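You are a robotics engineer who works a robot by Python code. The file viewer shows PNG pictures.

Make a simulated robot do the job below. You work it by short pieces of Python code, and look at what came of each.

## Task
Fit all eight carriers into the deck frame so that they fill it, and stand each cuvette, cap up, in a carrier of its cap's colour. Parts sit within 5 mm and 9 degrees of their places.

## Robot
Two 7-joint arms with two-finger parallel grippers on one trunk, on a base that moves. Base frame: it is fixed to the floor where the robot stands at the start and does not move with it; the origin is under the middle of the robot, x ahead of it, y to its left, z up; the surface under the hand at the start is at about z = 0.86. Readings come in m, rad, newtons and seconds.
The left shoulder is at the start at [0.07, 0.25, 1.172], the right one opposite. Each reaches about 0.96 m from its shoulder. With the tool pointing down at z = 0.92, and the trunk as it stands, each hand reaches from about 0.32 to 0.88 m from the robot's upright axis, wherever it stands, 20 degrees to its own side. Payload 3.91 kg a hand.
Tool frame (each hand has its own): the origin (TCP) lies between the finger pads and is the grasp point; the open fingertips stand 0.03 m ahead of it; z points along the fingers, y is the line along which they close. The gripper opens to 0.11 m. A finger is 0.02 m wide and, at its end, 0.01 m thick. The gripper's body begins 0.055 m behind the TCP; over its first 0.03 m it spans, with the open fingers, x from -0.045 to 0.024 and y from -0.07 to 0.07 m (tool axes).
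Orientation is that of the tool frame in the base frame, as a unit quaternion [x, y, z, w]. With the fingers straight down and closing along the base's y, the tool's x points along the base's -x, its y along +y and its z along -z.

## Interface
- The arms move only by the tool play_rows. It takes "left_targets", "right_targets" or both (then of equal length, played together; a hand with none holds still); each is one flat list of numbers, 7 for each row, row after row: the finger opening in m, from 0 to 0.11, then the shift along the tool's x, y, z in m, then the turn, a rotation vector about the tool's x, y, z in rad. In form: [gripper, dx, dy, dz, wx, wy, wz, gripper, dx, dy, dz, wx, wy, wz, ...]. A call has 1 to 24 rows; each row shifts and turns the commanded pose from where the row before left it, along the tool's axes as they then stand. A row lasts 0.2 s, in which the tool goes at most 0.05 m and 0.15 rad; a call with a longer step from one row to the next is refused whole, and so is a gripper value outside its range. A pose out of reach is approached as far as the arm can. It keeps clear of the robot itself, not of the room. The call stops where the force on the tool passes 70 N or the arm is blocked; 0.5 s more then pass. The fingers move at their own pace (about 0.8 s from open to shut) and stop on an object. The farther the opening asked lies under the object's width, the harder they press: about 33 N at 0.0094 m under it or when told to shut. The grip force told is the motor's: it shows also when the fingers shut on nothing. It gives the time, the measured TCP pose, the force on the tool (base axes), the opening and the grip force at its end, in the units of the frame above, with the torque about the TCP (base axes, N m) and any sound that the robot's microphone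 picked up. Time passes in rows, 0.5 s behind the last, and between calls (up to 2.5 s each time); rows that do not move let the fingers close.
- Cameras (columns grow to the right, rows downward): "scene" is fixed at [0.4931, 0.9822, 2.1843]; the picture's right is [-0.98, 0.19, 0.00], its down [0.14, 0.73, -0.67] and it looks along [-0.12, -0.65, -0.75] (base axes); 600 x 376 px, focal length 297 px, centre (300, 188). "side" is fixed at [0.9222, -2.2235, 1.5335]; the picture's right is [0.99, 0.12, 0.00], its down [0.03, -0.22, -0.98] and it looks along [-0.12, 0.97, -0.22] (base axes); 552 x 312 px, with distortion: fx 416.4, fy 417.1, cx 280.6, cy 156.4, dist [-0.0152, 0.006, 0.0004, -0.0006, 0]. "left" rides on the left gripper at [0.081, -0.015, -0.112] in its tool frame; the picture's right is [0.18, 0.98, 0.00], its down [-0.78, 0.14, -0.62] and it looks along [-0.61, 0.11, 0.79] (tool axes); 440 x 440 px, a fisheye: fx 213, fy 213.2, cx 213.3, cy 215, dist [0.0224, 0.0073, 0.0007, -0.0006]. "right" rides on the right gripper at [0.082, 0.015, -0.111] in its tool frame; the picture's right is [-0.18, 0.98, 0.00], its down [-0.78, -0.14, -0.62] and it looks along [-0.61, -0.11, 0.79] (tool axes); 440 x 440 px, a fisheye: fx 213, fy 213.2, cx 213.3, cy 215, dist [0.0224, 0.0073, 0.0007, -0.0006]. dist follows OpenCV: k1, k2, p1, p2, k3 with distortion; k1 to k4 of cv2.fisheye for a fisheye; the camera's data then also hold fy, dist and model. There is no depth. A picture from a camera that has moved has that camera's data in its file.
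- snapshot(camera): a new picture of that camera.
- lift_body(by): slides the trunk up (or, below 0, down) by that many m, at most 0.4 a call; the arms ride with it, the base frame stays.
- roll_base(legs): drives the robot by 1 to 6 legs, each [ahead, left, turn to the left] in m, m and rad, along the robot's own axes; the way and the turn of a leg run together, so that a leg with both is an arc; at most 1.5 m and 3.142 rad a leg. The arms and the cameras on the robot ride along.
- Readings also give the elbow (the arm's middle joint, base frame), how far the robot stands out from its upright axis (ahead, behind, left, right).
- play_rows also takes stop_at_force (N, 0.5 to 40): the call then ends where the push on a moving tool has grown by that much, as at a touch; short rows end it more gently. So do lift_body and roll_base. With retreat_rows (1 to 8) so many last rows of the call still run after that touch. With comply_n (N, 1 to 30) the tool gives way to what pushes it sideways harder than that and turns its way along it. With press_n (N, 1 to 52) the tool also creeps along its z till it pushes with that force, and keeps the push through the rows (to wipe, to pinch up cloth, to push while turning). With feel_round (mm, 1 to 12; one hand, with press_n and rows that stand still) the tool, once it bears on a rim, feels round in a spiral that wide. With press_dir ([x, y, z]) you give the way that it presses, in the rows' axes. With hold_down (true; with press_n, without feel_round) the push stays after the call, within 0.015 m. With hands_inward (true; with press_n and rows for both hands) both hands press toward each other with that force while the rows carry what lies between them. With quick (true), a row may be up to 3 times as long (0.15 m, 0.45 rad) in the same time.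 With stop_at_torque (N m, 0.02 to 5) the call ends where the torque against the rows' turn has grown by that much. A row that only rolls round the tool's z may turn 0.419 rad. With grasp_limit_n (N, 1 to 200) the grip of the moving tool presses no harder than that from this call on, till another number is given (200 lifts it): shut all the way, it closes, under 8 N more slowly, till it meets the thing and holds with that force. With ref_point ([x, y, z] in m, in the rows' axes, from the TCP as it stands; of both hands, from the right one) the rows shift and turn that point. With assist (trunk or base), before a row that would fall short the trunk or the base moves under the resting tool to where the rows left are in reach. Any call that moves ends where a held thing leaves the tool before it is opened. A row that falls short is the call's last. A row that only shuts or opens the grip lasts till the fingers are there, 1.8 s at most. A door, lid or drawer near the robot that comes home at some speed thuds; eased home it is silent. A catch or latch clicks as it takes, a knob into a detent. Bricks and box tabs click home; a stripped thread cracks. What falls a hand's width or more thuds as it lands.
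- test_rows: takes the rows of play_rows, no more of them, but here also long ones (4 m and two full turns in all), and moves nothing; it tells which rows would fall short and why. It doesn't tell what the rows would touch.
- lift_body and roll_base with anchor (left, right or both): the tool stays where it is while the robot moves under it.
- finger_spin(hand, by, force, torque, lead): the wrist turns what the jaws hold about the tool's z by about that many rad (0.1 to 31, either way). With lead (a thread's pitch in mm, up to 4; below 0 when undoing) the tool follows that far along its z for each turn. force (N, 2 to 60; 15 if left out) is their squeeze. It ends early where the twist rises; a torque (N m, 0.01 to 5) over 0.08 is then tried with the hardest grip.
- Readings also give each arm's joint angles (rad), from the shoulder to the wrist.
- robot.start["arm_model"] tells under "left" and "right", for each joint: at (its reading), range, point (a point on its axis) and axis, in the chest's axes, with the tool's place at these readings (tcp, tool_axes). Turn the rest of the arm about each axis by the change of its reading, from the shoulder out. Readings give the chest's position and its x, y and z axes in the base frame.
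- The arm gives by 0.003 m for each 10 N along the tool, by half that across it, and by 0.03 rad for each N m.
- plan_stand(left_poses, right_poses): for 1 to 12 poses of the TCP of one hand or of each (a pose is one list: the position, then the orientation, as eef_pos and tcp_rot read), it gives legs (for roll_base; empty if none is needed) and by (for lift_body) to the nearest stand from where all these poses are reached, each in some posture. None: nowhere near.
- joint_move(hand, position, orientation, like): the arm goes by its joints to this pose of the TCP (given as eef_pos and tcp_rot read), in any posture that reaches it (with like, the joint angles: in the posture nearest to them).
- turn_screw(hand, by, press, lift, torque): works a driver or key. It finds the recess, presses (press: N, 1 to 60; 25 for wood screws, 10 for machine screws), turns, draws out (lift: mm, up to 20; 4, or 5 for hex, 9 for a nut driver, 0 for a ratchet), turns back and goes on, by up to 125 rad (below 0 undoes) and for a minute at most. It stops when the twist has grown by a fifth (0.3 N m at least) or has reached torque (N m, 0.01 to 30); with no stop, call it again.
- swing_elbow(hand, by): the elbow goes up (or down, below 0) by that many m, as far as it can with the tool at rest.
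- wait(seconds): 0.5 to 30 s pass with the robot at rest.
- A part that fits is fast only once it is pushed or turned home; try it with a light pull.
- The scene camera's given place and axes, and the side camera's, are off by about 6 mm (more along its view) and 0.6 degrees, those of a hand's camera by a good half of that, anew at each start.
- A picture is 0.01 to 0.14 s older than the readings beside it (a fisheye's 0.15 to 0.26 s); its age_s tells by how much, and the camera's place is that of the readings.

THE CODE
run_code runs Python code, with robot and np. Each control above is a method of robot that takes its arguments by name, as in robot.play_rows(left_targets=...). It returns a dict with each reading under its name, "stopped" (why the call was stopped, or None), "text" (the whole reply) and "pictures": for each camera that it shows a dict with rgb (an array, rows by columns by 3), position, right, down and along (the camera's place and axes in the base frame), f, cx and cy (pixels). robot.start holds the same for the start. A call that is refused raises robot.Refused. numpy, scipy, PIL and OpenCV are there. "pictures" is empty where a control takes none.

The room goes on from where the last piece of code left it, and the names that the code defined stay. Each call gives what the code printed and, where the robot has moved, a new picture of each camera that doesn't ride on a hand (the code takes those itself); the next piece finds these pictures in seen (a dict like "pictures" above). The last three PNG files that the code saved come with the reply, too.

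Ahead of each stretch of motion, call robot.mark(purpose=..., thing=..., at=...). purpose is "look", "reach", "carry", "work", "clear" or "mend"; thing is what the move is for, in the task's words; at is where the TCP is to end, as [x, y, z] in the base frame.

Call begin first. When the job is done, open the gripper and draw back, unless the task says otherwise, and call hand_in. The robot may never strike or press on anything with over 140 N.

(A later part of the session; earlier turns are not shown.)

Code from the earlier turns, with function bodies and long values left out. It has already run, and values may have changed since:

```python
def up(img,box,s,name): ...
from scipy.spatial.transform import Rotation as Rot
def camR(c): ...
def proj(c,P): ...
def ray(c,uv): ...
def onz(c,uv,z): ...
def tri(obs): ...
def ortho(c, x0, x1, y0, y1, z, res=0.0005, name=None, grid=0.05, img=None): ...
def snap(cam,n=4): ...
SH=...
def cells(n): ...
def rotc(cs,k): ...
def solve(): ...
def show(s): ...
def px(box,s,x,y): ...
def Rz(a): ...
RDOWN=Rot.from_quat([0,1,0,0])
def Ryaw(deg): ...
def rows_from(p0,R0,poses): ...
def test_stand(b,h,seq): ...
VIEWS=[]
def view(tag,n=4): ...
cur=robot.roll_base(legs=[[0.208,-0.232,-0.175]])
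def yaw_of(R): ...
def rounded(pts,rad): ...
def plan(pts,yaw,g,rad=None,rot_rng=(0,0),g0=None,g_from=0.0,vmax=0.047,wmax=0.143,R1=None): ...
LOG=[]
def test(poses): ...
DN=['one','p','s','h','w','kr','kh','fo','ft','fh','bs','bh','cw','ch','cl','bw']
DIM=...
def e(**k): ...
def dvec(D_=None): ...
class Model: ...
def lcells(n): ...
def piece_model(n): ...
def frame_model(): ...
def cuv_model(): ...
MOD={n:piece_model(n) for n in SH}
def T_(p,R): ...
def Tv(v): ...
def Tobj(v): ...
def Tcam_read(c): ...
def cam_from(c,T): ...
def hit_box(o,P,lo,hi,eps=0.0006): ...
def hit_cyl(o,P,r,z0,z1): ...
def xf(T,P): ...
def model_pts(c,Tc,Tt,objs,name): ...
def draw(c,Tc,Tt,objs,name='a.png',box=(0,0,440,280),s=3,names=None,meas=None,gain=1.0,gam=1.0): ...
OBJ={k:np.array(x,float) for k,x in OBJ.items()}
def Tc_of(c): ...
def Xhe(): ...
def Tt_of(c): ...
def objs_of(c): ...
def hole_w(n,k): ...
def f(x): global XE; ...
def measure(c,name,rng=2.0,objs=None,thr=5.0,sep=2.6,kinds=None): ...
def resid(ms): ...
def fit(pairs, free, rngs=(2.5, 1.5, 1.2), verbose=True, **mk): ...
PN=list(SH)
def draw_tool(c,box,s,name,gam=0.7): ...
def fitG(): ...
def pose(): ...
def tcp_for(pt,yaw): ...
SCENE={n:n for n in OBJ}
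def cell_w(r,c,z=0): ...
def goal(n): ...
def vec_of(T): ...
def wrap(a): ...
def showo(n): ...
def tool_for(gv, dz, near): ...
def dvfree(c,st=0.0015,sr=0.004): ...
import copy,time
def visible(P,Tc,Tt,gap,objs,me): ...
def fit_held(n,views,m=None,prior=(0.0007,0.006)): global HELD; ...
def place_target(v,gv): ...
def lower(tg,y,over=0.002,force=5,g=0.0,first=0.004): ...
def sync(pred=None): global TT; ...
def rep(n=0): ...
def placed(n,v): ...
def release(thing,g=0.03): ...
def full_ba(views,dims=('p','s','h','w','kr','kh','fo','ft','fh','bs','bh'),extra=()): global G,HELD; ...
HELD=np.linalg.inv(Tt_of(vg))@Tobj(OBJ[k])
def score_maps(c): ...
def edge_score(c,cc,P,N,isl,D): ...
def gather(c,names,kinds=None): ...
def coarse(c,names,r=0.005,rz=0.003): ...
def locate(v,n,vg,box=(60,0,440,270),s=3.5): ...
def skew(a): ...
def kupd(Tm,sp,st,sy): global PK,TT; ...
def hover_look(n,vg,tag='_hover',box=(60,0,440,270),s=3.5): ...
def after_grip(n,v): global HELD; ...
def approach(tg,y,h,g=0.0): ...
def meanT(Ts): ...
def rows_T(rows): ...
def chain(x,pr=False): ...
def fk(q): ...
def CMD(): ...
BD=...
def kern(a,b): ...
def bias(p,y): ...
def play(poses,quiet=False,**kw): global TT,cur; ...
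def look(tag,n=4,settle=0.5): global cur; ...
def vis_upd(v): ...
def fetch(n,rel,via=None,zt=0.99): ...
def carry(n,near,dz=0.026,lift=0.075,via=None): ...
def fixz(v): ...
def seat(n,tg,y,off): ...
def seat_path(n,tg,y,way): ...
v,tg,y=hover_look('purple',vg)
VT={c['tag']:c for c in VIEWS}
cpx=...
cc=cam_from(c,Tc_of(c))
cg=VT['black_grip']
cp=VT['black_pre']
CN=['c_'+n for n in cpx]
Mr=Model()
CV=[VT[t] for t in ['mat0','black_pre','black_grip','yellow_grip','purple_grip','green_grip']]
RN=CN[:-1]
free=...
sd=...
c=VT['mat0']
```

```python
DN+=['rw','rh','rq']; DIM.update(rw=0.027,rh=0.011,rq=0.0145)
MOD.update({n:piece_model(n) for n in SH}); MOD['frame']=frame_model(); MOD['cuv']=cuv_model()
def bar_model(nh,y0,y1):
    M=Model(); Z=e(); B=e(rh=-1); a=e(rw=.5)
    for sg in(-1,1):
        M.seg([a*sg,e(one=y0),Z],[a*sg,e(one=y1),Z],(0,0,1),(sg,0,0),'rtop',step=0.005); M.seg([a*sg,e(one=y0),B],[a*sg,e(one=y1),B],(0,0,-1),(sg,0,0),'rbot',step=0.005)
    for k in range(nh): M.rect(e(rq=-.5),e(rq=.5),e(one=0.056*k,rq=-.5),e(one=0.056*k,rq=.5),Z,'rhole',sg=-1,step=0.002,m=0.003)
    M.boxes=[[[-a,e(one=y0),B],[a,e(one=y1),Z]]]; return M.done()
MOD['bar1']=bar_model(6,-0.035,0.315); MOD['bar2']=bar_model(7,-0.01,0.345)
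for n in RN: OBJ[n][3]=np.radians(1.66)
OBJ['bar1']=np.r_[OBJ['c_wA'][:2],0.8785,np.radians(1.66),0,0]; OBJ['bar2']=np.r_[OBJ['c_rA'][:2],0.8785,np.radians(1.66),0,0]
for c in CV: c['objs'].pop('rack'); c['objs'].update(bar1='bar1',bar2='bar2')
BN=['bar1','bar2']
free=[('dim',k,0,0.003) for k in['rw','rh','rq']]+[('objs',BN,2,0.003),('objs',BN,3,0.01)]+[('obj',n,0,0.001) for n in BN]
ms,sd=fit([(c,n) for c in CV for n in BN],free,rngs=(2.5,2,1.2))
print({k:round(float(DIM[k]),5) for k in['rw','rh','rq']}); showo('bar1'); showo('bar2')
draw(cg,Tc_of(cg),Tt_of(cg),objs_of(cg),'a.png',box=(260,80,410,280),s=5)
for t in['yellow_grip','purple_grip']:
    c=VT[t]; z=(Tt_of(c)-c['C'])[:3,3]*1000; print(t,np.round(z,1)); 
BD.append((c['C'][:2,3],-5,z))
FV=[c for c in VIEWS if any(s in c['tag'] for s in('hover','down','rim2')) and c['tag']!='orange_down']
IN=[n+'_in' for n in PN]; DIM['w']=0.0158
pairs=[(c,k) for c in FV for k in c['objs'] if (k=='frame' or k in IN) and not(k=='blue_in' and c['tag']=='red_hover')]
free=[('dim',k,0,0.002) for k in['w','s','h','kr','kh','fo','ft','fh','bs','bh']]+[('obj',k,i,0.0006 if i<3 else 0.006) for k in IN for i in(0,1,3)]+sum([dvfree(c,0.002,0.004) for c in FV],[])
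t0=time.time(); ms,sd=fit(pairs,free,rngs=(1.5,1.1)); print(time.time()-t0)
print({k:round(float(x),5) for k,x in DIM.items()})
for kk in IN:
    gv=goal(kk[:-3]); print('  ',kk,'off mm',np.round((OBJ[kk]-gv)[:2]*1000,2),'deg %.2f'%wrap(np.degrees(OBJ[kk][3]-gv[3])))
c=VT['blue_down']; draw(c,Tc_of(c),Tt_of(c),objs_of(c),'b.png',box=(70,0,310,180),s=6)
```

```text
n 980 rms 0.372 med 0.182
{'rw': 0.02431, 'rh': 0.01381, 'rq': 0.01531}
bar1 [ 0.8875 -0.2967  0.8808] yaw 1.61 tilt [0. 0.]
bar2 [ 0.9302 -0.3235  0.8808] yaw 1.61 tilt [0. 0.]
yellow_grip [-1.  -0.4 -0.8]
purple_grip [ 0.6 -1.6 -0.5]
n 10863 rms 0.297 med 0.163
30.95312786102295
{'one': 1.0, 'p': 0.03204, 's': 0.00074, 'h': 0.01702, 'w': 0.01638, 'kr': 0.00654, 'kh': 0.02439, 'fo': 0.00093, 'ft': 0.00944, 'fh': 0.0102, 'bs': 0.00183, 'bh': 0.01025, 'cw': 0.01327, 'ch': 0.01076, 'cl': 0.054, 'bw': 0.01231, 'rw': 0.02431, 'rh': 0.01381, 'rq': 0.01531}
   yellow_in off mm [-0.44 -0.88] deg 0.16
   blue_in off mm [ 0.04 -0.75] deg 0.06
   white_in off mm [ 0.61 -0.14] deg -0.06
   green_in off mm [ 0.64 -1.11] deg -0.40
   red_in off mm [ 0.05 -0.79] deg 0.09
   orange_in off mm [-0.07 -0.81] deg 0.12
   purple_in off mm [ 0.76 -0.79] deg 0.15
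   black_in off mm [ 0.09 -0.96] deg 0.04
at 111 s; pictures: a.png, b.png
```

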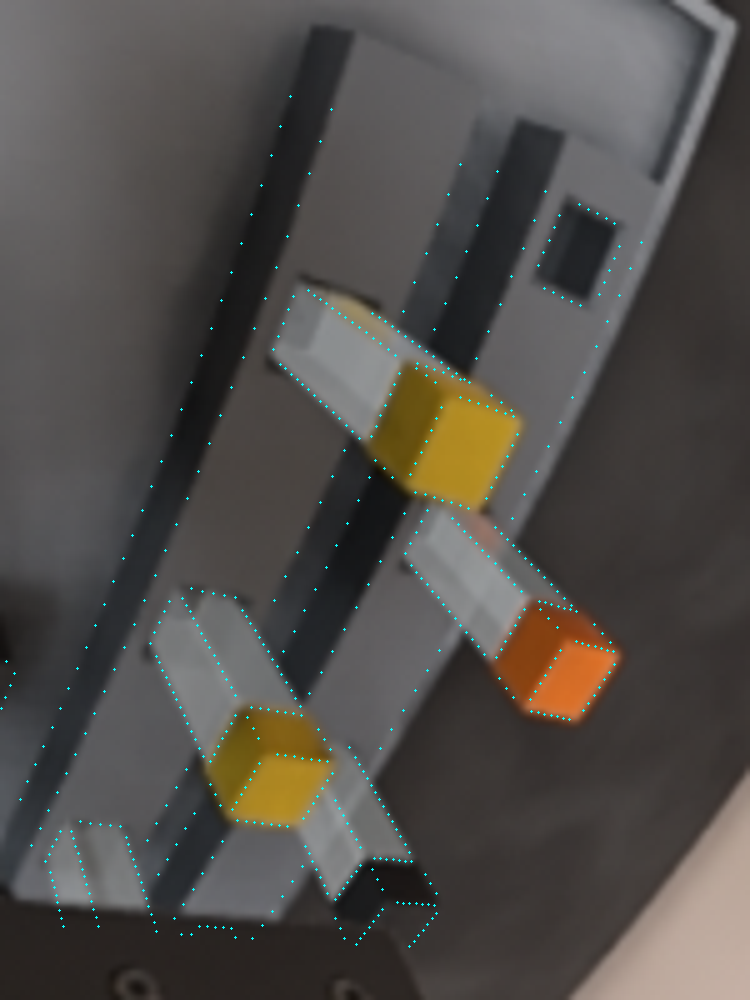

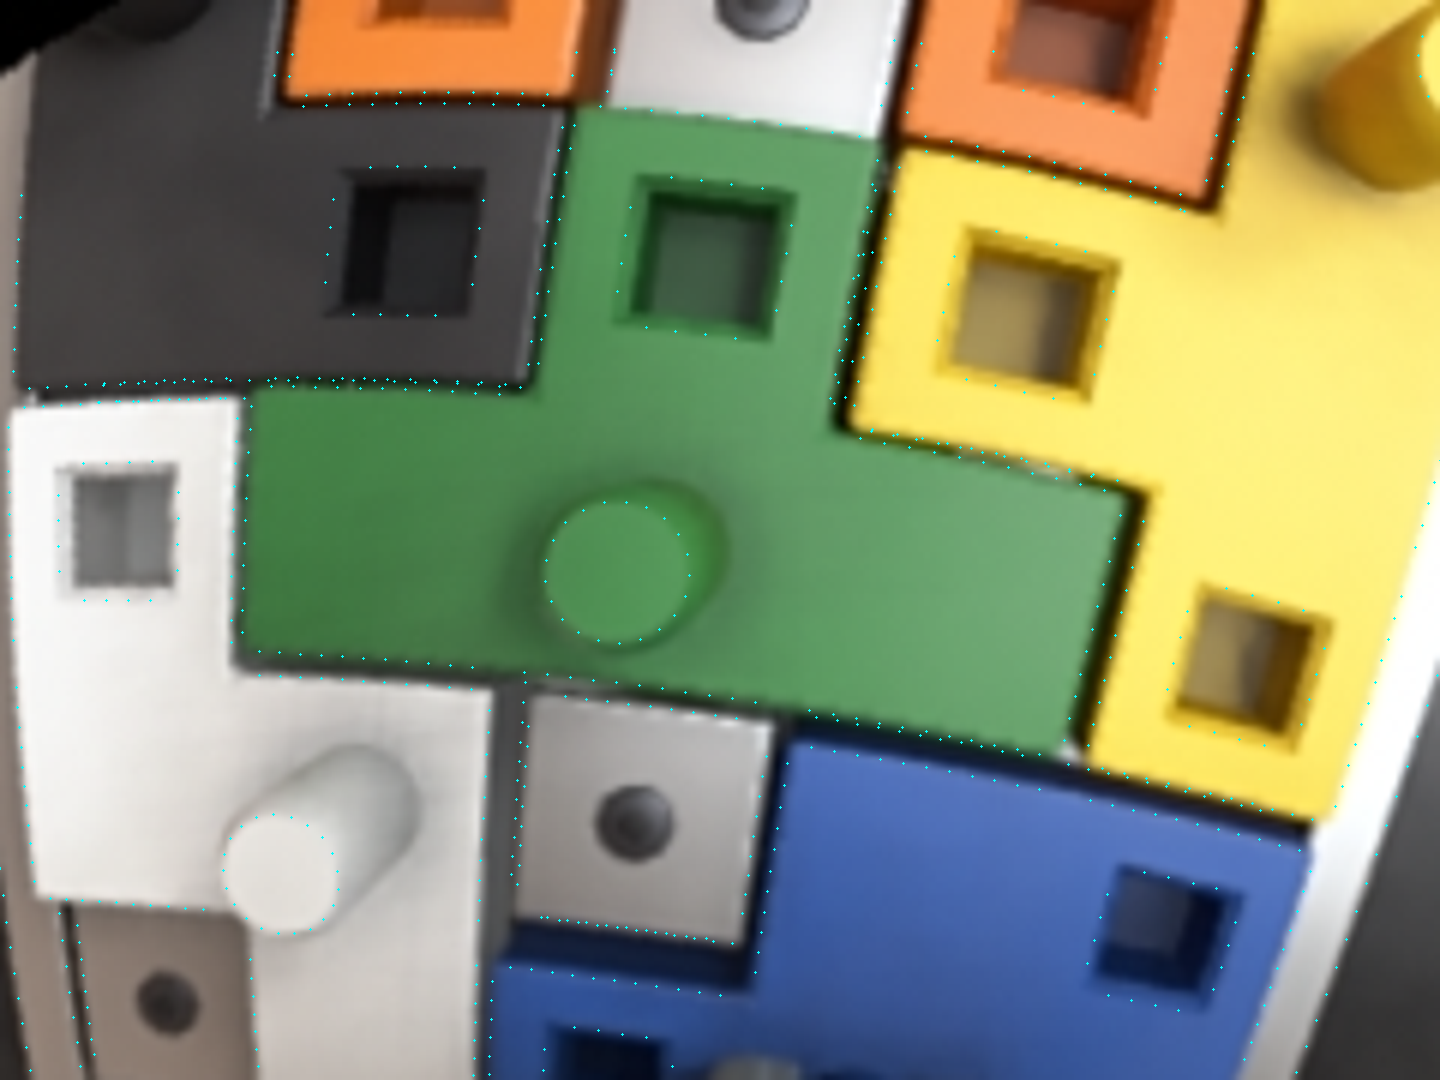

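```python
DIM['cl']=0.055; DIM['w']=0.0166
SCENE.update({n:'cuv' for n in CN}); SCENE.update(bar1='bar1',bar2='bar2')
COL={'w':'white','g':'green','b':'blue','y':'yellow','r':'red','p':'purple','k':'black','o':'orange'}
GC=np.array([0.0003,0.00115,-0.003]); DEPTH=0.014
def cname(n): return COL[n[2]]+'-capped cuvette'
def grip_pt(o): return o[:3]+[0,0,0.03-DEPTH]
def cuv_pre(n,zt=1.0,hv=0.026):
    o=OBJ[n]; yw=np.degrees(o[3]); p,_=pose()
    tg=grip_pt(o)-Ryaw(yw).apply(GC); tg=tg-bias(tg,yw); pre=tg+[0,0,hv]
    ps=plan([[p[0],p[1],zt],[tg[0],tg[1],zt],pre],yw,0.03,rad=[(0.035,0.06),(0.07,0.03)],rot_rng=(0.04,0.02),g0=LOG[-1]['tgt'][0],g_from=0.08)
    t=test(ps+[(0.03,tg,Ryaw(yw))])
    if 'every row' not in t: print(t); raise RuntimeError
    robot.mark(purpose='reach',thing=cname(n),at=list(map(float,tg)))
    play(ps)
    v=look(n+'_pre')
    if n!='c_oB':
        ns=[k for k in v['objs'] if (k in RN or k in BN) and (lambda m: m is not None and len(m['idx'])>15)(measure(v,k,2.5))]
        coarse(v,ns); fit([(v,k) for k in ns],dvfree(v,0.0015,0.003)+[('obj',k,i,0.0003) for k in ns if k in RN for i in(0,1)],rngs=(2,1.2)); vis_upd(v)
        o0=o.copy(); ms,sd=fit([(v,n)],[('obj',n,i,0.001) for i in(0,1)],rngs=(1.5,1.0)); print('target refit mm',np.round((OBJ[n]-o0)[:2]*1000,2))
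    draw(v,Tc_of(v),Tt_of(v),objs_of(v),'a.png',box=(100,110,340,260),s=5)
    return v
def cuv_grip(n,v,force=15):
    global HELD
    o=OBJ[n]; Tt=Tt_of(v); p,R=pose(); d=grip_pt(o)-[0,0,0.022]-xf(Tt,GC+[0,0,0.022]); y=yaw_of(R)+wrap(np.degrees(o[3])-yaw_of(Rot.from_matrix(Tt[:3,:3])))
    print('to go mm',np.round(d*1000,2),'dyaw %.2f'%(y-yaw_of(R))); assert np.linalg.norm(d[:2])<0.006
    tg=p+d
    robot.mark(purpose='reach',thing=cname(n),at=list(map(float,tg)))
    play([(0.03,p+d*[0.9,0.9,0.4],Ryaw(y)),(0.03,p+d*[1,1,0.82],Ryaw(y)),(0.03,tg,Ryaw(y)),(0.0,tg,Ryaw(y))],grasp_limit_n=force)
    vg=look(n+'_grip',settle=0); SCENE.pop(n); vg['objs'].pop(n); k='held_'+n; OBJ[k]=o.copy(); vg['objs'][k]='cuv'
    ns=[kk for kk in vg['objs'] if (kk in RN or kk in BN) and (lambda m: m is not None and len(m['idx'])>15)(measure(vg,kk,2.5))]
    if n!='c_oB':
        coarse(vg,ns,0.003,0.002); fit([(vg,kk) for kk in ns],dvfree(vg,0.001,0.003),rngs=(2,1.2)); vis_upd(vg)
    else: vg['dv']=v['dv'].copy()
    H=np.linalg.inv(Tt_of(vg))@Tobj(o); print('in tool, had it not moved',np.round(H[:3,3]*1000,2))
    HELD=T_([H[0,3],GC[1],H[2,3]],RDOWN.inv())
    fit_cuv(vg); draw(vg,Tc_of(vg),Tt_of(vg),objs_of(vg),'a.png',box=(150,120,280,240),s=7)
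    return vg
def fit_cuv(v,dims=()):
    global HELD
    for kk in [kk for kk in v['objs'] if kk.startswith('held')]: v['objs'].pop(kk)
    k='held_'+v['tag']; OBJ[k]=vec_of(Tt_of(v)@HELD); v['objs'][k]='cuv'
    ms,sd=fit([(v,k)],[('obj',k,i,s_) for i,s_ in enumerate([0.0004,0.0004,0.0003,0.005,0.006,0.006])]+[('dim',d_,0,0.002) for d_ in dims],rngs=(2,1.2),verbose=False)
    HELD=np.linalg.inv(Tt_of(v))@Tobj(OBJ[k]); rs=np.concatenate(resid(ms)); kd=MOD['cuv'].kind[ms[0]['idx']]
    print(' held top',np.round(HELD[:3,3]*1000,2),'foot',np.round(xf(HELD,np.array([0,0,-DIM['cl']]))*1000,2),'rms %.2f'%np.sqrt(np.mean(rs**2)),{str(a):int((kd==a).sum()) for a in set(kd)})
release('purple carrier')
v=cuv_pre('c_p')
```

```text
rows 21 t 117.4 pos [ 0.9268 -0.2118  0.9617] yaw 1.66 tilt [0. 0.] F [0.6, 0.0, -0.2] gap 0.0298 gf 0.1 q [1.372, 0.459, -1.269, 1.25, 1.325, -1.709, 0.958] stop: 
    read-commanded mm [-0.8  1.   2.7]
n 1201 rms 0.275 med 0.112
  seen-commanded mm [ 0.9  -0.25  1.43] deg [ 0.18  0.03 -0.01] seen-predicted [0.4  0.86] F [0.4, -0.6, -1.2]
n 59 rms 0.234 med 0.166
target refit mm [-0.   -0.02]
at 118 s; pictures: scene, side, a.png
```

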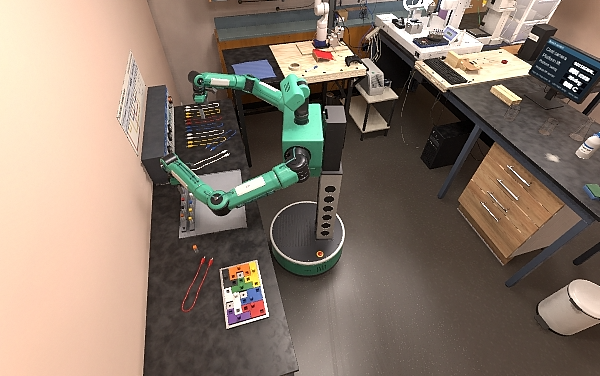

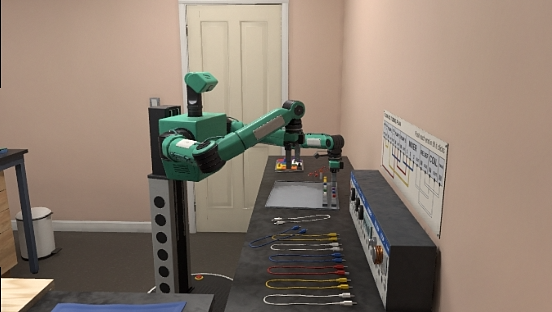

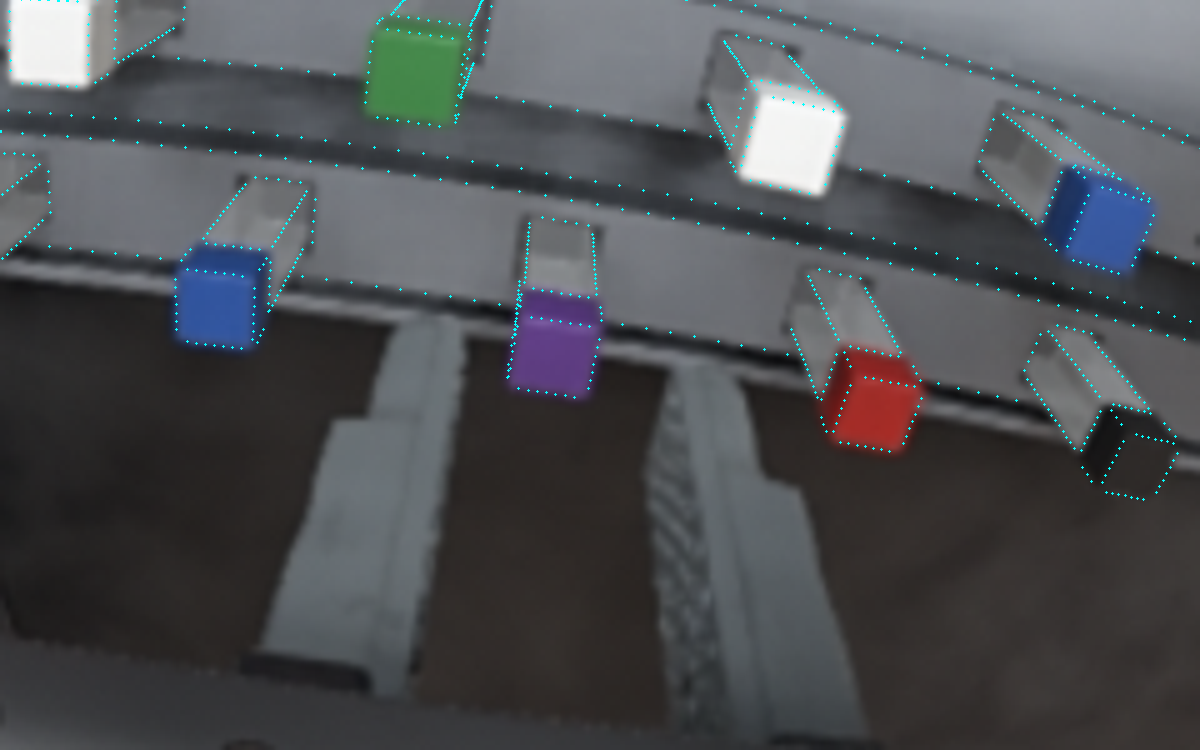

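```python
vg=cuv_grip('c_p',v)
```

```text
to go mm [ -0.27  -1.08 -27.43] dyaw 0.01
rows 4 t 120.4 pos [ 0.9265 -0.2129  0.9357] yaw 1.67 tilt [0. 0.] F [-0.5, -0.6, -0.3] gap 0.0127 gf 15.8 q [1.333, 0.454, -1.278, 1.239, 1.295, -1.672, 0.953] stop: 
    read-commanded mm [0.  0.6 0.2]
n 1161 rms 0.274 med 0.114
  seen-commanded mm [ 1.75 -0.19 -0.73] deg [0.38 0.32 0.01] seen-predicted [0.94 0.26] F [-0.5, -0.6, -0.3]
in tool, had it not moved [ 1.1   1.09 12.28]
 held top [ 0.67  0.91 12.12] foot [ 0.58  0.8  67.12] rms 0.20 {'body': 19, 'capb': 7, 'cap': 13}
at 120 s; pictures: scene, side, a.png
```

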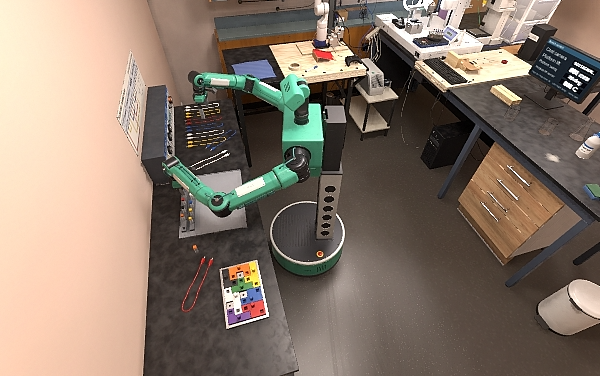

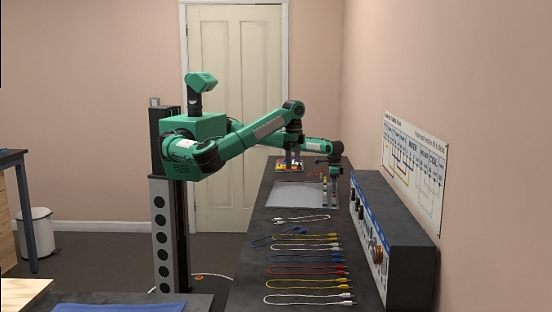

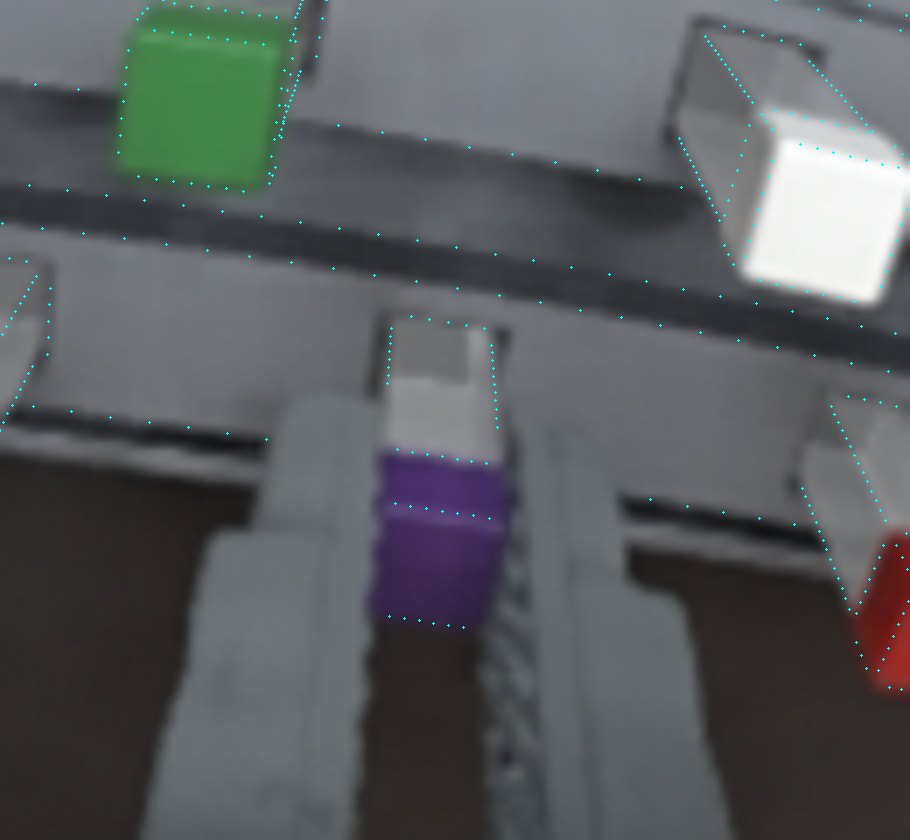

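```python
def hole_of(col,rc):
    T=Tobj(OBJ[col+'_in']); hs=[xf(T,np.array([i*DIM['p'],j*DIM['p'],DIM['h']])) for i,j,ch in lcells(col) if ch=='H']
    h=min(hs,key=lambda h: np.linalg.norm(h-cell_w(*rc))); assert np.linalg.norm((h-cell_w(*rc))[:2])<0.004
    return h,np.degrees(OBJ['frame'][3])+wrap(np.degrees(OBJ[col+'_in'][3]-goal(col)[3]))
def foot(): return xf(HELD,np.array([0,0,-DIM['cl']]))
def cuv_carry(n,rc,hv=0.007,zt=1.015):
    h,y=hole_of(COL[n[2]],rc); p,_=pose()
    tg=h+[0,0,hv]-Ryaw(y).apply(foot()); tg=tg-bias(tg,y)
    ps=plan([[p[0],p[1],zt],[tg[0],tg[1],zt],tg],y,0.0,rad=[(0.025,0.05),(0.05,0.02)],rot_rng=(0.07,0.06))
    t=test(ps)
    if 'every row' not in t: print(t); raise RuntimeError
    robot.mark(purpose='carry',thing=cname(n),at=list(map(float,tg-[0,0,hv+0.016])))
    play(ps); assert not cur['stopped']
    return cuv_look(n,rc,'_hover')
def cuv_look(n,rc,tag,settle=0.5):
    v=look(n+tag,settle=settle); col=COL[n[2]]
    k='held_'+v['tag']; OBJ[k]=vec_of(Tt_of(v)@HELD); v['objs'][k]='cuv'
    ins=[kk for kk in IN if (lambda m: m is not None and len(m['idx'])>25)(measure(v,kk,2))]
    coarse(v,['frame']+ins); OBJ[k]=vec_of(Tt_of(v)@HELD)
    ms,sd=fit([(v,kk) for kk in ['frame']+ins],dvfree(v,0.002,0.004)+[('obj',kk,i,0.00012 if i<3 else 0.0015) for kk in ins for i in(0,1,3)],rngs=(2,1.5,1.1))
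    vis_upd(v); fit_cuv(v)
    h,yh=hole_of(col,rc); Tt=Tt_of(v); d=h-xf(Tt,foot()); p,R=pose(); dy=wrap(yh-np.degrees(vec_of(Tt@HELD)[3]))
    print(' foot to socket mouth mm',np.round(d*1000,2),'dyaw %.2f'%dy,col,'off',np.round((OBJ[col+'_in']-goal(col))[:2]*1000,2))
    draw(v,Tc_of(v),Tt,objs_of(v),'b.png' if 'hover' in tag else 'c.png',box=(130,90,310,240),s=6)
    return v,p+d,yaw_of(R)+dy,d
v,tg,y,d=cuv_carry('c_p',(0,1),hv=0.008)
up(v['rgb'],(170,120,260,220),10,'a.png')
```

```text
rows 20 t 125.5 pos [0.6925 0.4951 0.9607] yaw 5.79 tilt [0. 0.] F [-0.6, -1.0, -0.2] gap 0.0126 gf 15.7 q [1.154, 1.719, -1.309, 1.271, 1.676, -1.438, -0.168] stop: 
    read-commanded mm [-0.7 -2.4  0.5]
n 1296 rms 0.329 med 0.190
  seen-commanded mm [-1.3  -1.94 -1.29] deg [-0.13 -0.05 -0.2 ] seen-predicted [-0.08 -1.11] F [0.0, 0.4, 0.2]
 held top [ 1.    1.09 12.23] foot [ 0.96  1.12 67.23] rms 0.37 {'body': 18, 'foot': 6, 'capb': 7, 'cap': 12}
 foot to socket mouth mm [ 0.32  1.06 -6.6 ] dyaw 0.18 purple off [ 0.62 -0.72]
at 126 s; pictures: scene, side, b.png, a.png
```

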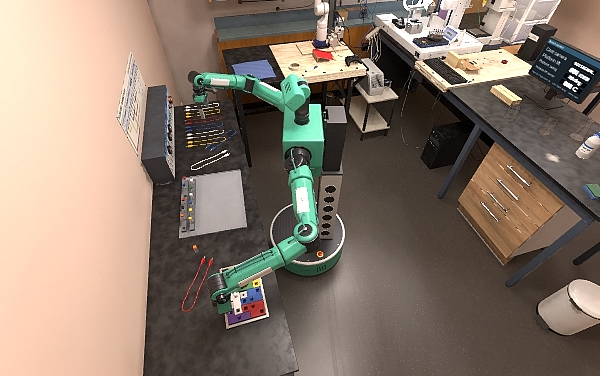

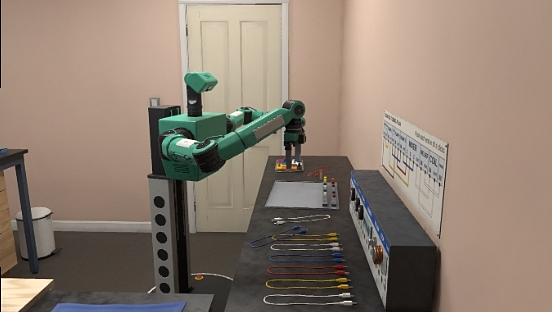

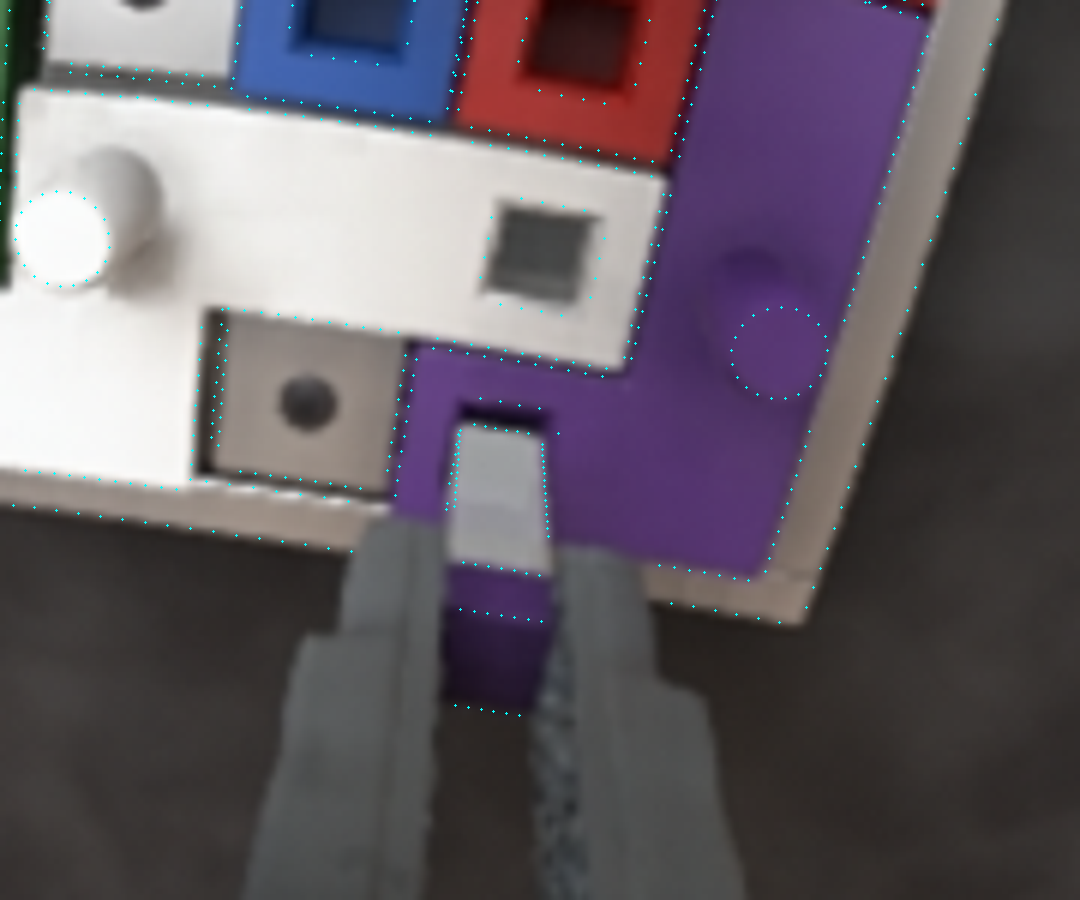

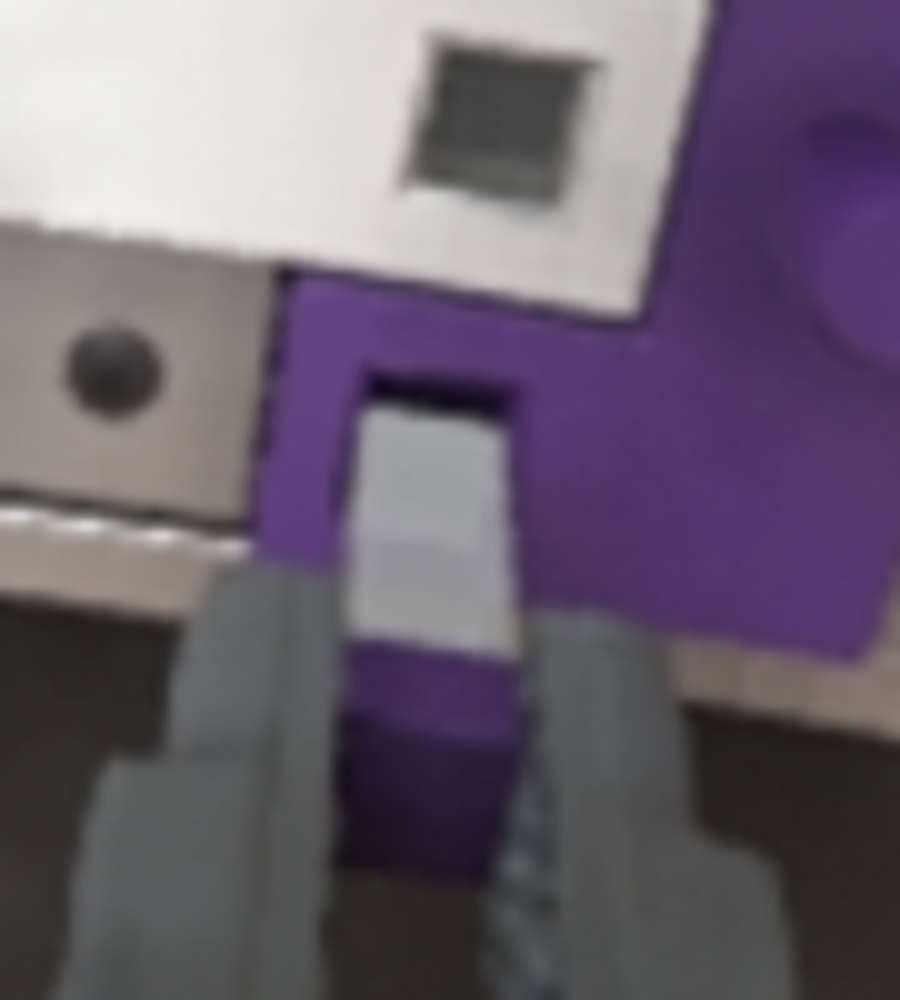

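```python
SD=0.017
def cuv_insert(n,rc,tg,y):
    end=tg-[0,0,SD]
    robot.mark(purpose='carry',thing=cname(n),at=list(map(float,end)))
    lower(end,y,over=0.0012,force=6,first=0.002)
    return cuv_look(n,rc,'_down',settle=0)
v,tg2,y2,d=cuv_insert('c_p',(0,1),tg,y)
```

```text
rows 6 t 128.0 pos [0.6928 0.4962 0.9393] yaw 5.96 tilt [0. 0.] F [0.0, -1.0, 2.1] gap 0.0126 gf 15.3 q [1.127, 1.707, -1.342, 1.251, 1.696, -1.386, -0.171] stop: stopped in row 6 (left hand): the force on the tool changed by as much
    read-commanded mm [-0.   0.6  5.4]
  above goal mm 3.45
n 1189 rms 0.328 med 0.181
  seen-commanded mm [-1.5  -0.78 -1.07] deg [-0.22 -0.01  0.12] seen-predicted [-0.23  0.72] F [0.0, -1.0, 2.1]
 held top [ 1.11  0.96 12.25] foot [ 1.1   0.9  67.25] rms 0.45 {'body': 17, 'capb': 7, 'cap': 8}
 foot to socket mouth mm [ 0.36 -0.56 14.65] dyaw -0.22 purple off [ 0.54 -0.55]
at 128 s; pictures: scene, side, c.png
```

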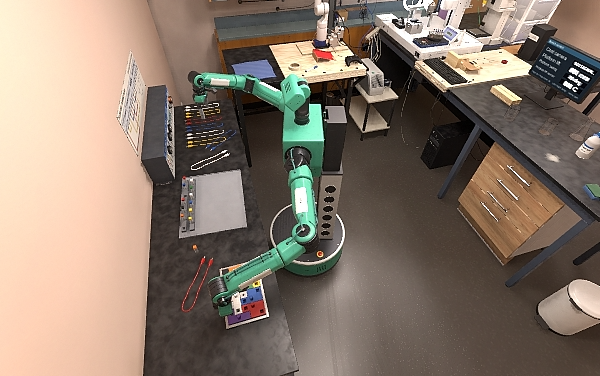

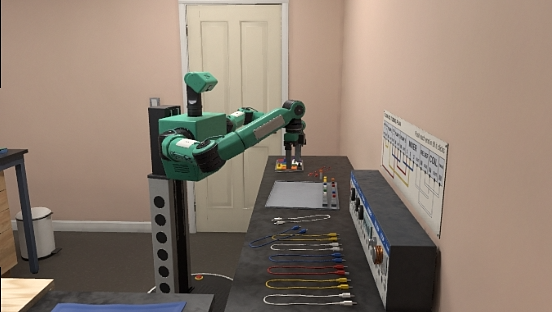

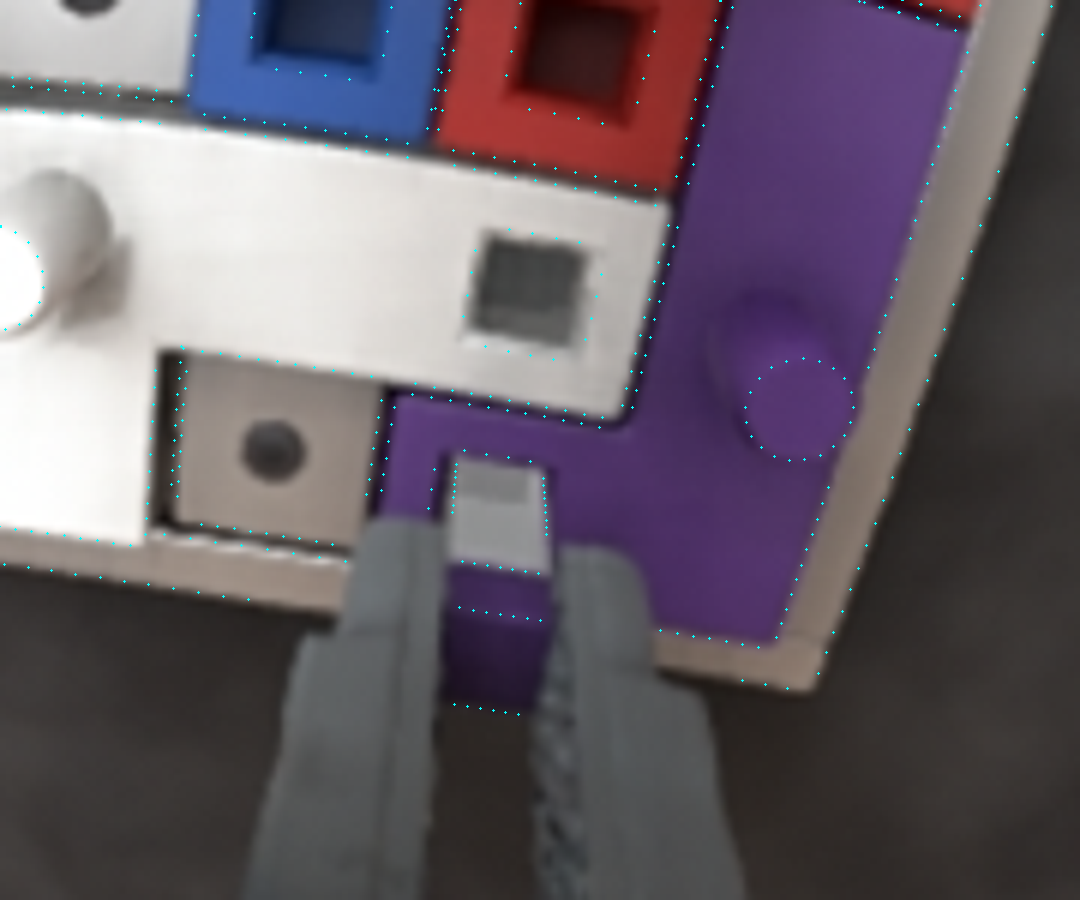

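```python
DONE=[]
def cuv_release(n,v):
    k=n+'_set'; OBJ[k]=vec_of(Tt_of(v)@HELD); SCENE[k]='cuv'; DONE.append(k); fixz(v)
    release(cname(n),0.021)
def check_set(v):
    for k in DONE:
        m=measure(v,k,2.0)
        if m is None or (MOD['cuv'].kind[m['idx']]=='cap').sum()<15: continue
        o=OBJ[k]; o0=o.copy()
        ms,sd=fit([(v,k)],[('obj',k,i,s_) for i,s_ in enumerate([0.0007,0.0007,0.002,0.02,0.01,0.01])],rngs=(2.2,1.2),verbose=False)
        print('   ',k,'top z %.4f +- %.4f'%(o[2],sd[2]),'shift',np.round((o-o0)[:3]*1000,1),'tilt',np.round(np.degrees(o[4:]),1))
cuv_release('c_p',v)
v=cuv_pre('c_wB'); vg=cuv_grip('c_wB',v); assert 0.0105<cur['left_finger_gap']<0.0145
v,tg,y,d=cuv_carry('c_wB',(0,4)); check_set(v)
draw(v,Tc_of(v),Tt_of(v),objs_of(v),'c.png')
```

```text
rows 19 t 133.4 pos [ 0.8835 -0.1854  0.9617] yaw 1.66 tilt [0. 0.] F [0.0, 1.1, 0.0] gap 0.0296 gf 0.0 q [1.333, 0.576, -1.253, 1.461, 1.346, -1.726, 1.051] stop: 
    read-commanded mm [-0.   0.7  2.1]
n 1223 rms 0.263 med 0.105
  seen-commanded mm [ 1.28 -0.78  0.84] deg [0.04 0.11 0.11] seen-predicted [ 0.14 -0.03] F [0.8, 0.1, 1.6]
n 60 rms 0.354 med 0.285
target refit mm [-0.04 -0.02]
to go mm [ -0.29  -0.04 -26.84] dyaw -0.11
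rows 4 t 136.0 pos [ 0.8832 -0.1854  0.9357] yaw 1.55 tilt [0. 0.] F [-0.5, -0.1, 0.4] gap 0.0126 gf 12.4 q [1.297, 0.574, -1.265, 1.456, 1.316, -1.691, 1.035] stop: 
    read-commanded mm [ 0.   1.  -0.4]
n 1103 rms 0.489 med 0.356
  seen-commanded mm [ 1.2  -0.76  0.  ] deg [ 0.  0. -0.] seen-predicted [0. 0.] F [-0.5, -0.1, 0.4]
in tool, had it not moved [ 0.25  1.15 13.  ]
 held top [ 0.05  0.96 12.87] foot [ 0.    0.85 67.87] rms 0.31 {'body': 18, 'capb': 7, 'cap': 12}
rows 18 t 140.7 pos [0.7003 0.4004 0.9605] yaw 5.55 tilt [0. 0.] F [-0.1, 0.1, 0.7] gap 0.0124 gf 16.0 q [1.122, 1.747, -1.272, 1.555, 1.646, -1.424, 0.093] stop: 
    read-commanded mm [-0.7  1.1  0.2]
n 1354 rms 0.284 med 0.159
  seen-commanded mm [-1.49  0.2  -1.3 ] deg [0.14 0.08 0.03] seen-predicted [-0.99  1.78] F [-0.3, 0.1, -0.3]
 held top [-0.42  0.97 12.71] foot [-0.39  0.84 67.71] rms 0.43 {'body': 3, 'foot': 6, 'capb': 1, 'cap': 13}
 foot to socket mouth mm [ 0.65 -2.12 -5.86] dyaw -0.07 white off [ 0.49 -0.55]
    c_p_set top z 0.9248 +- 0.0007 shift [ 0.2 -0.1 -1.1] tilt [0.  0.1]
at 141 s; pictures: scene, side, a.png, b.png, c.png
```

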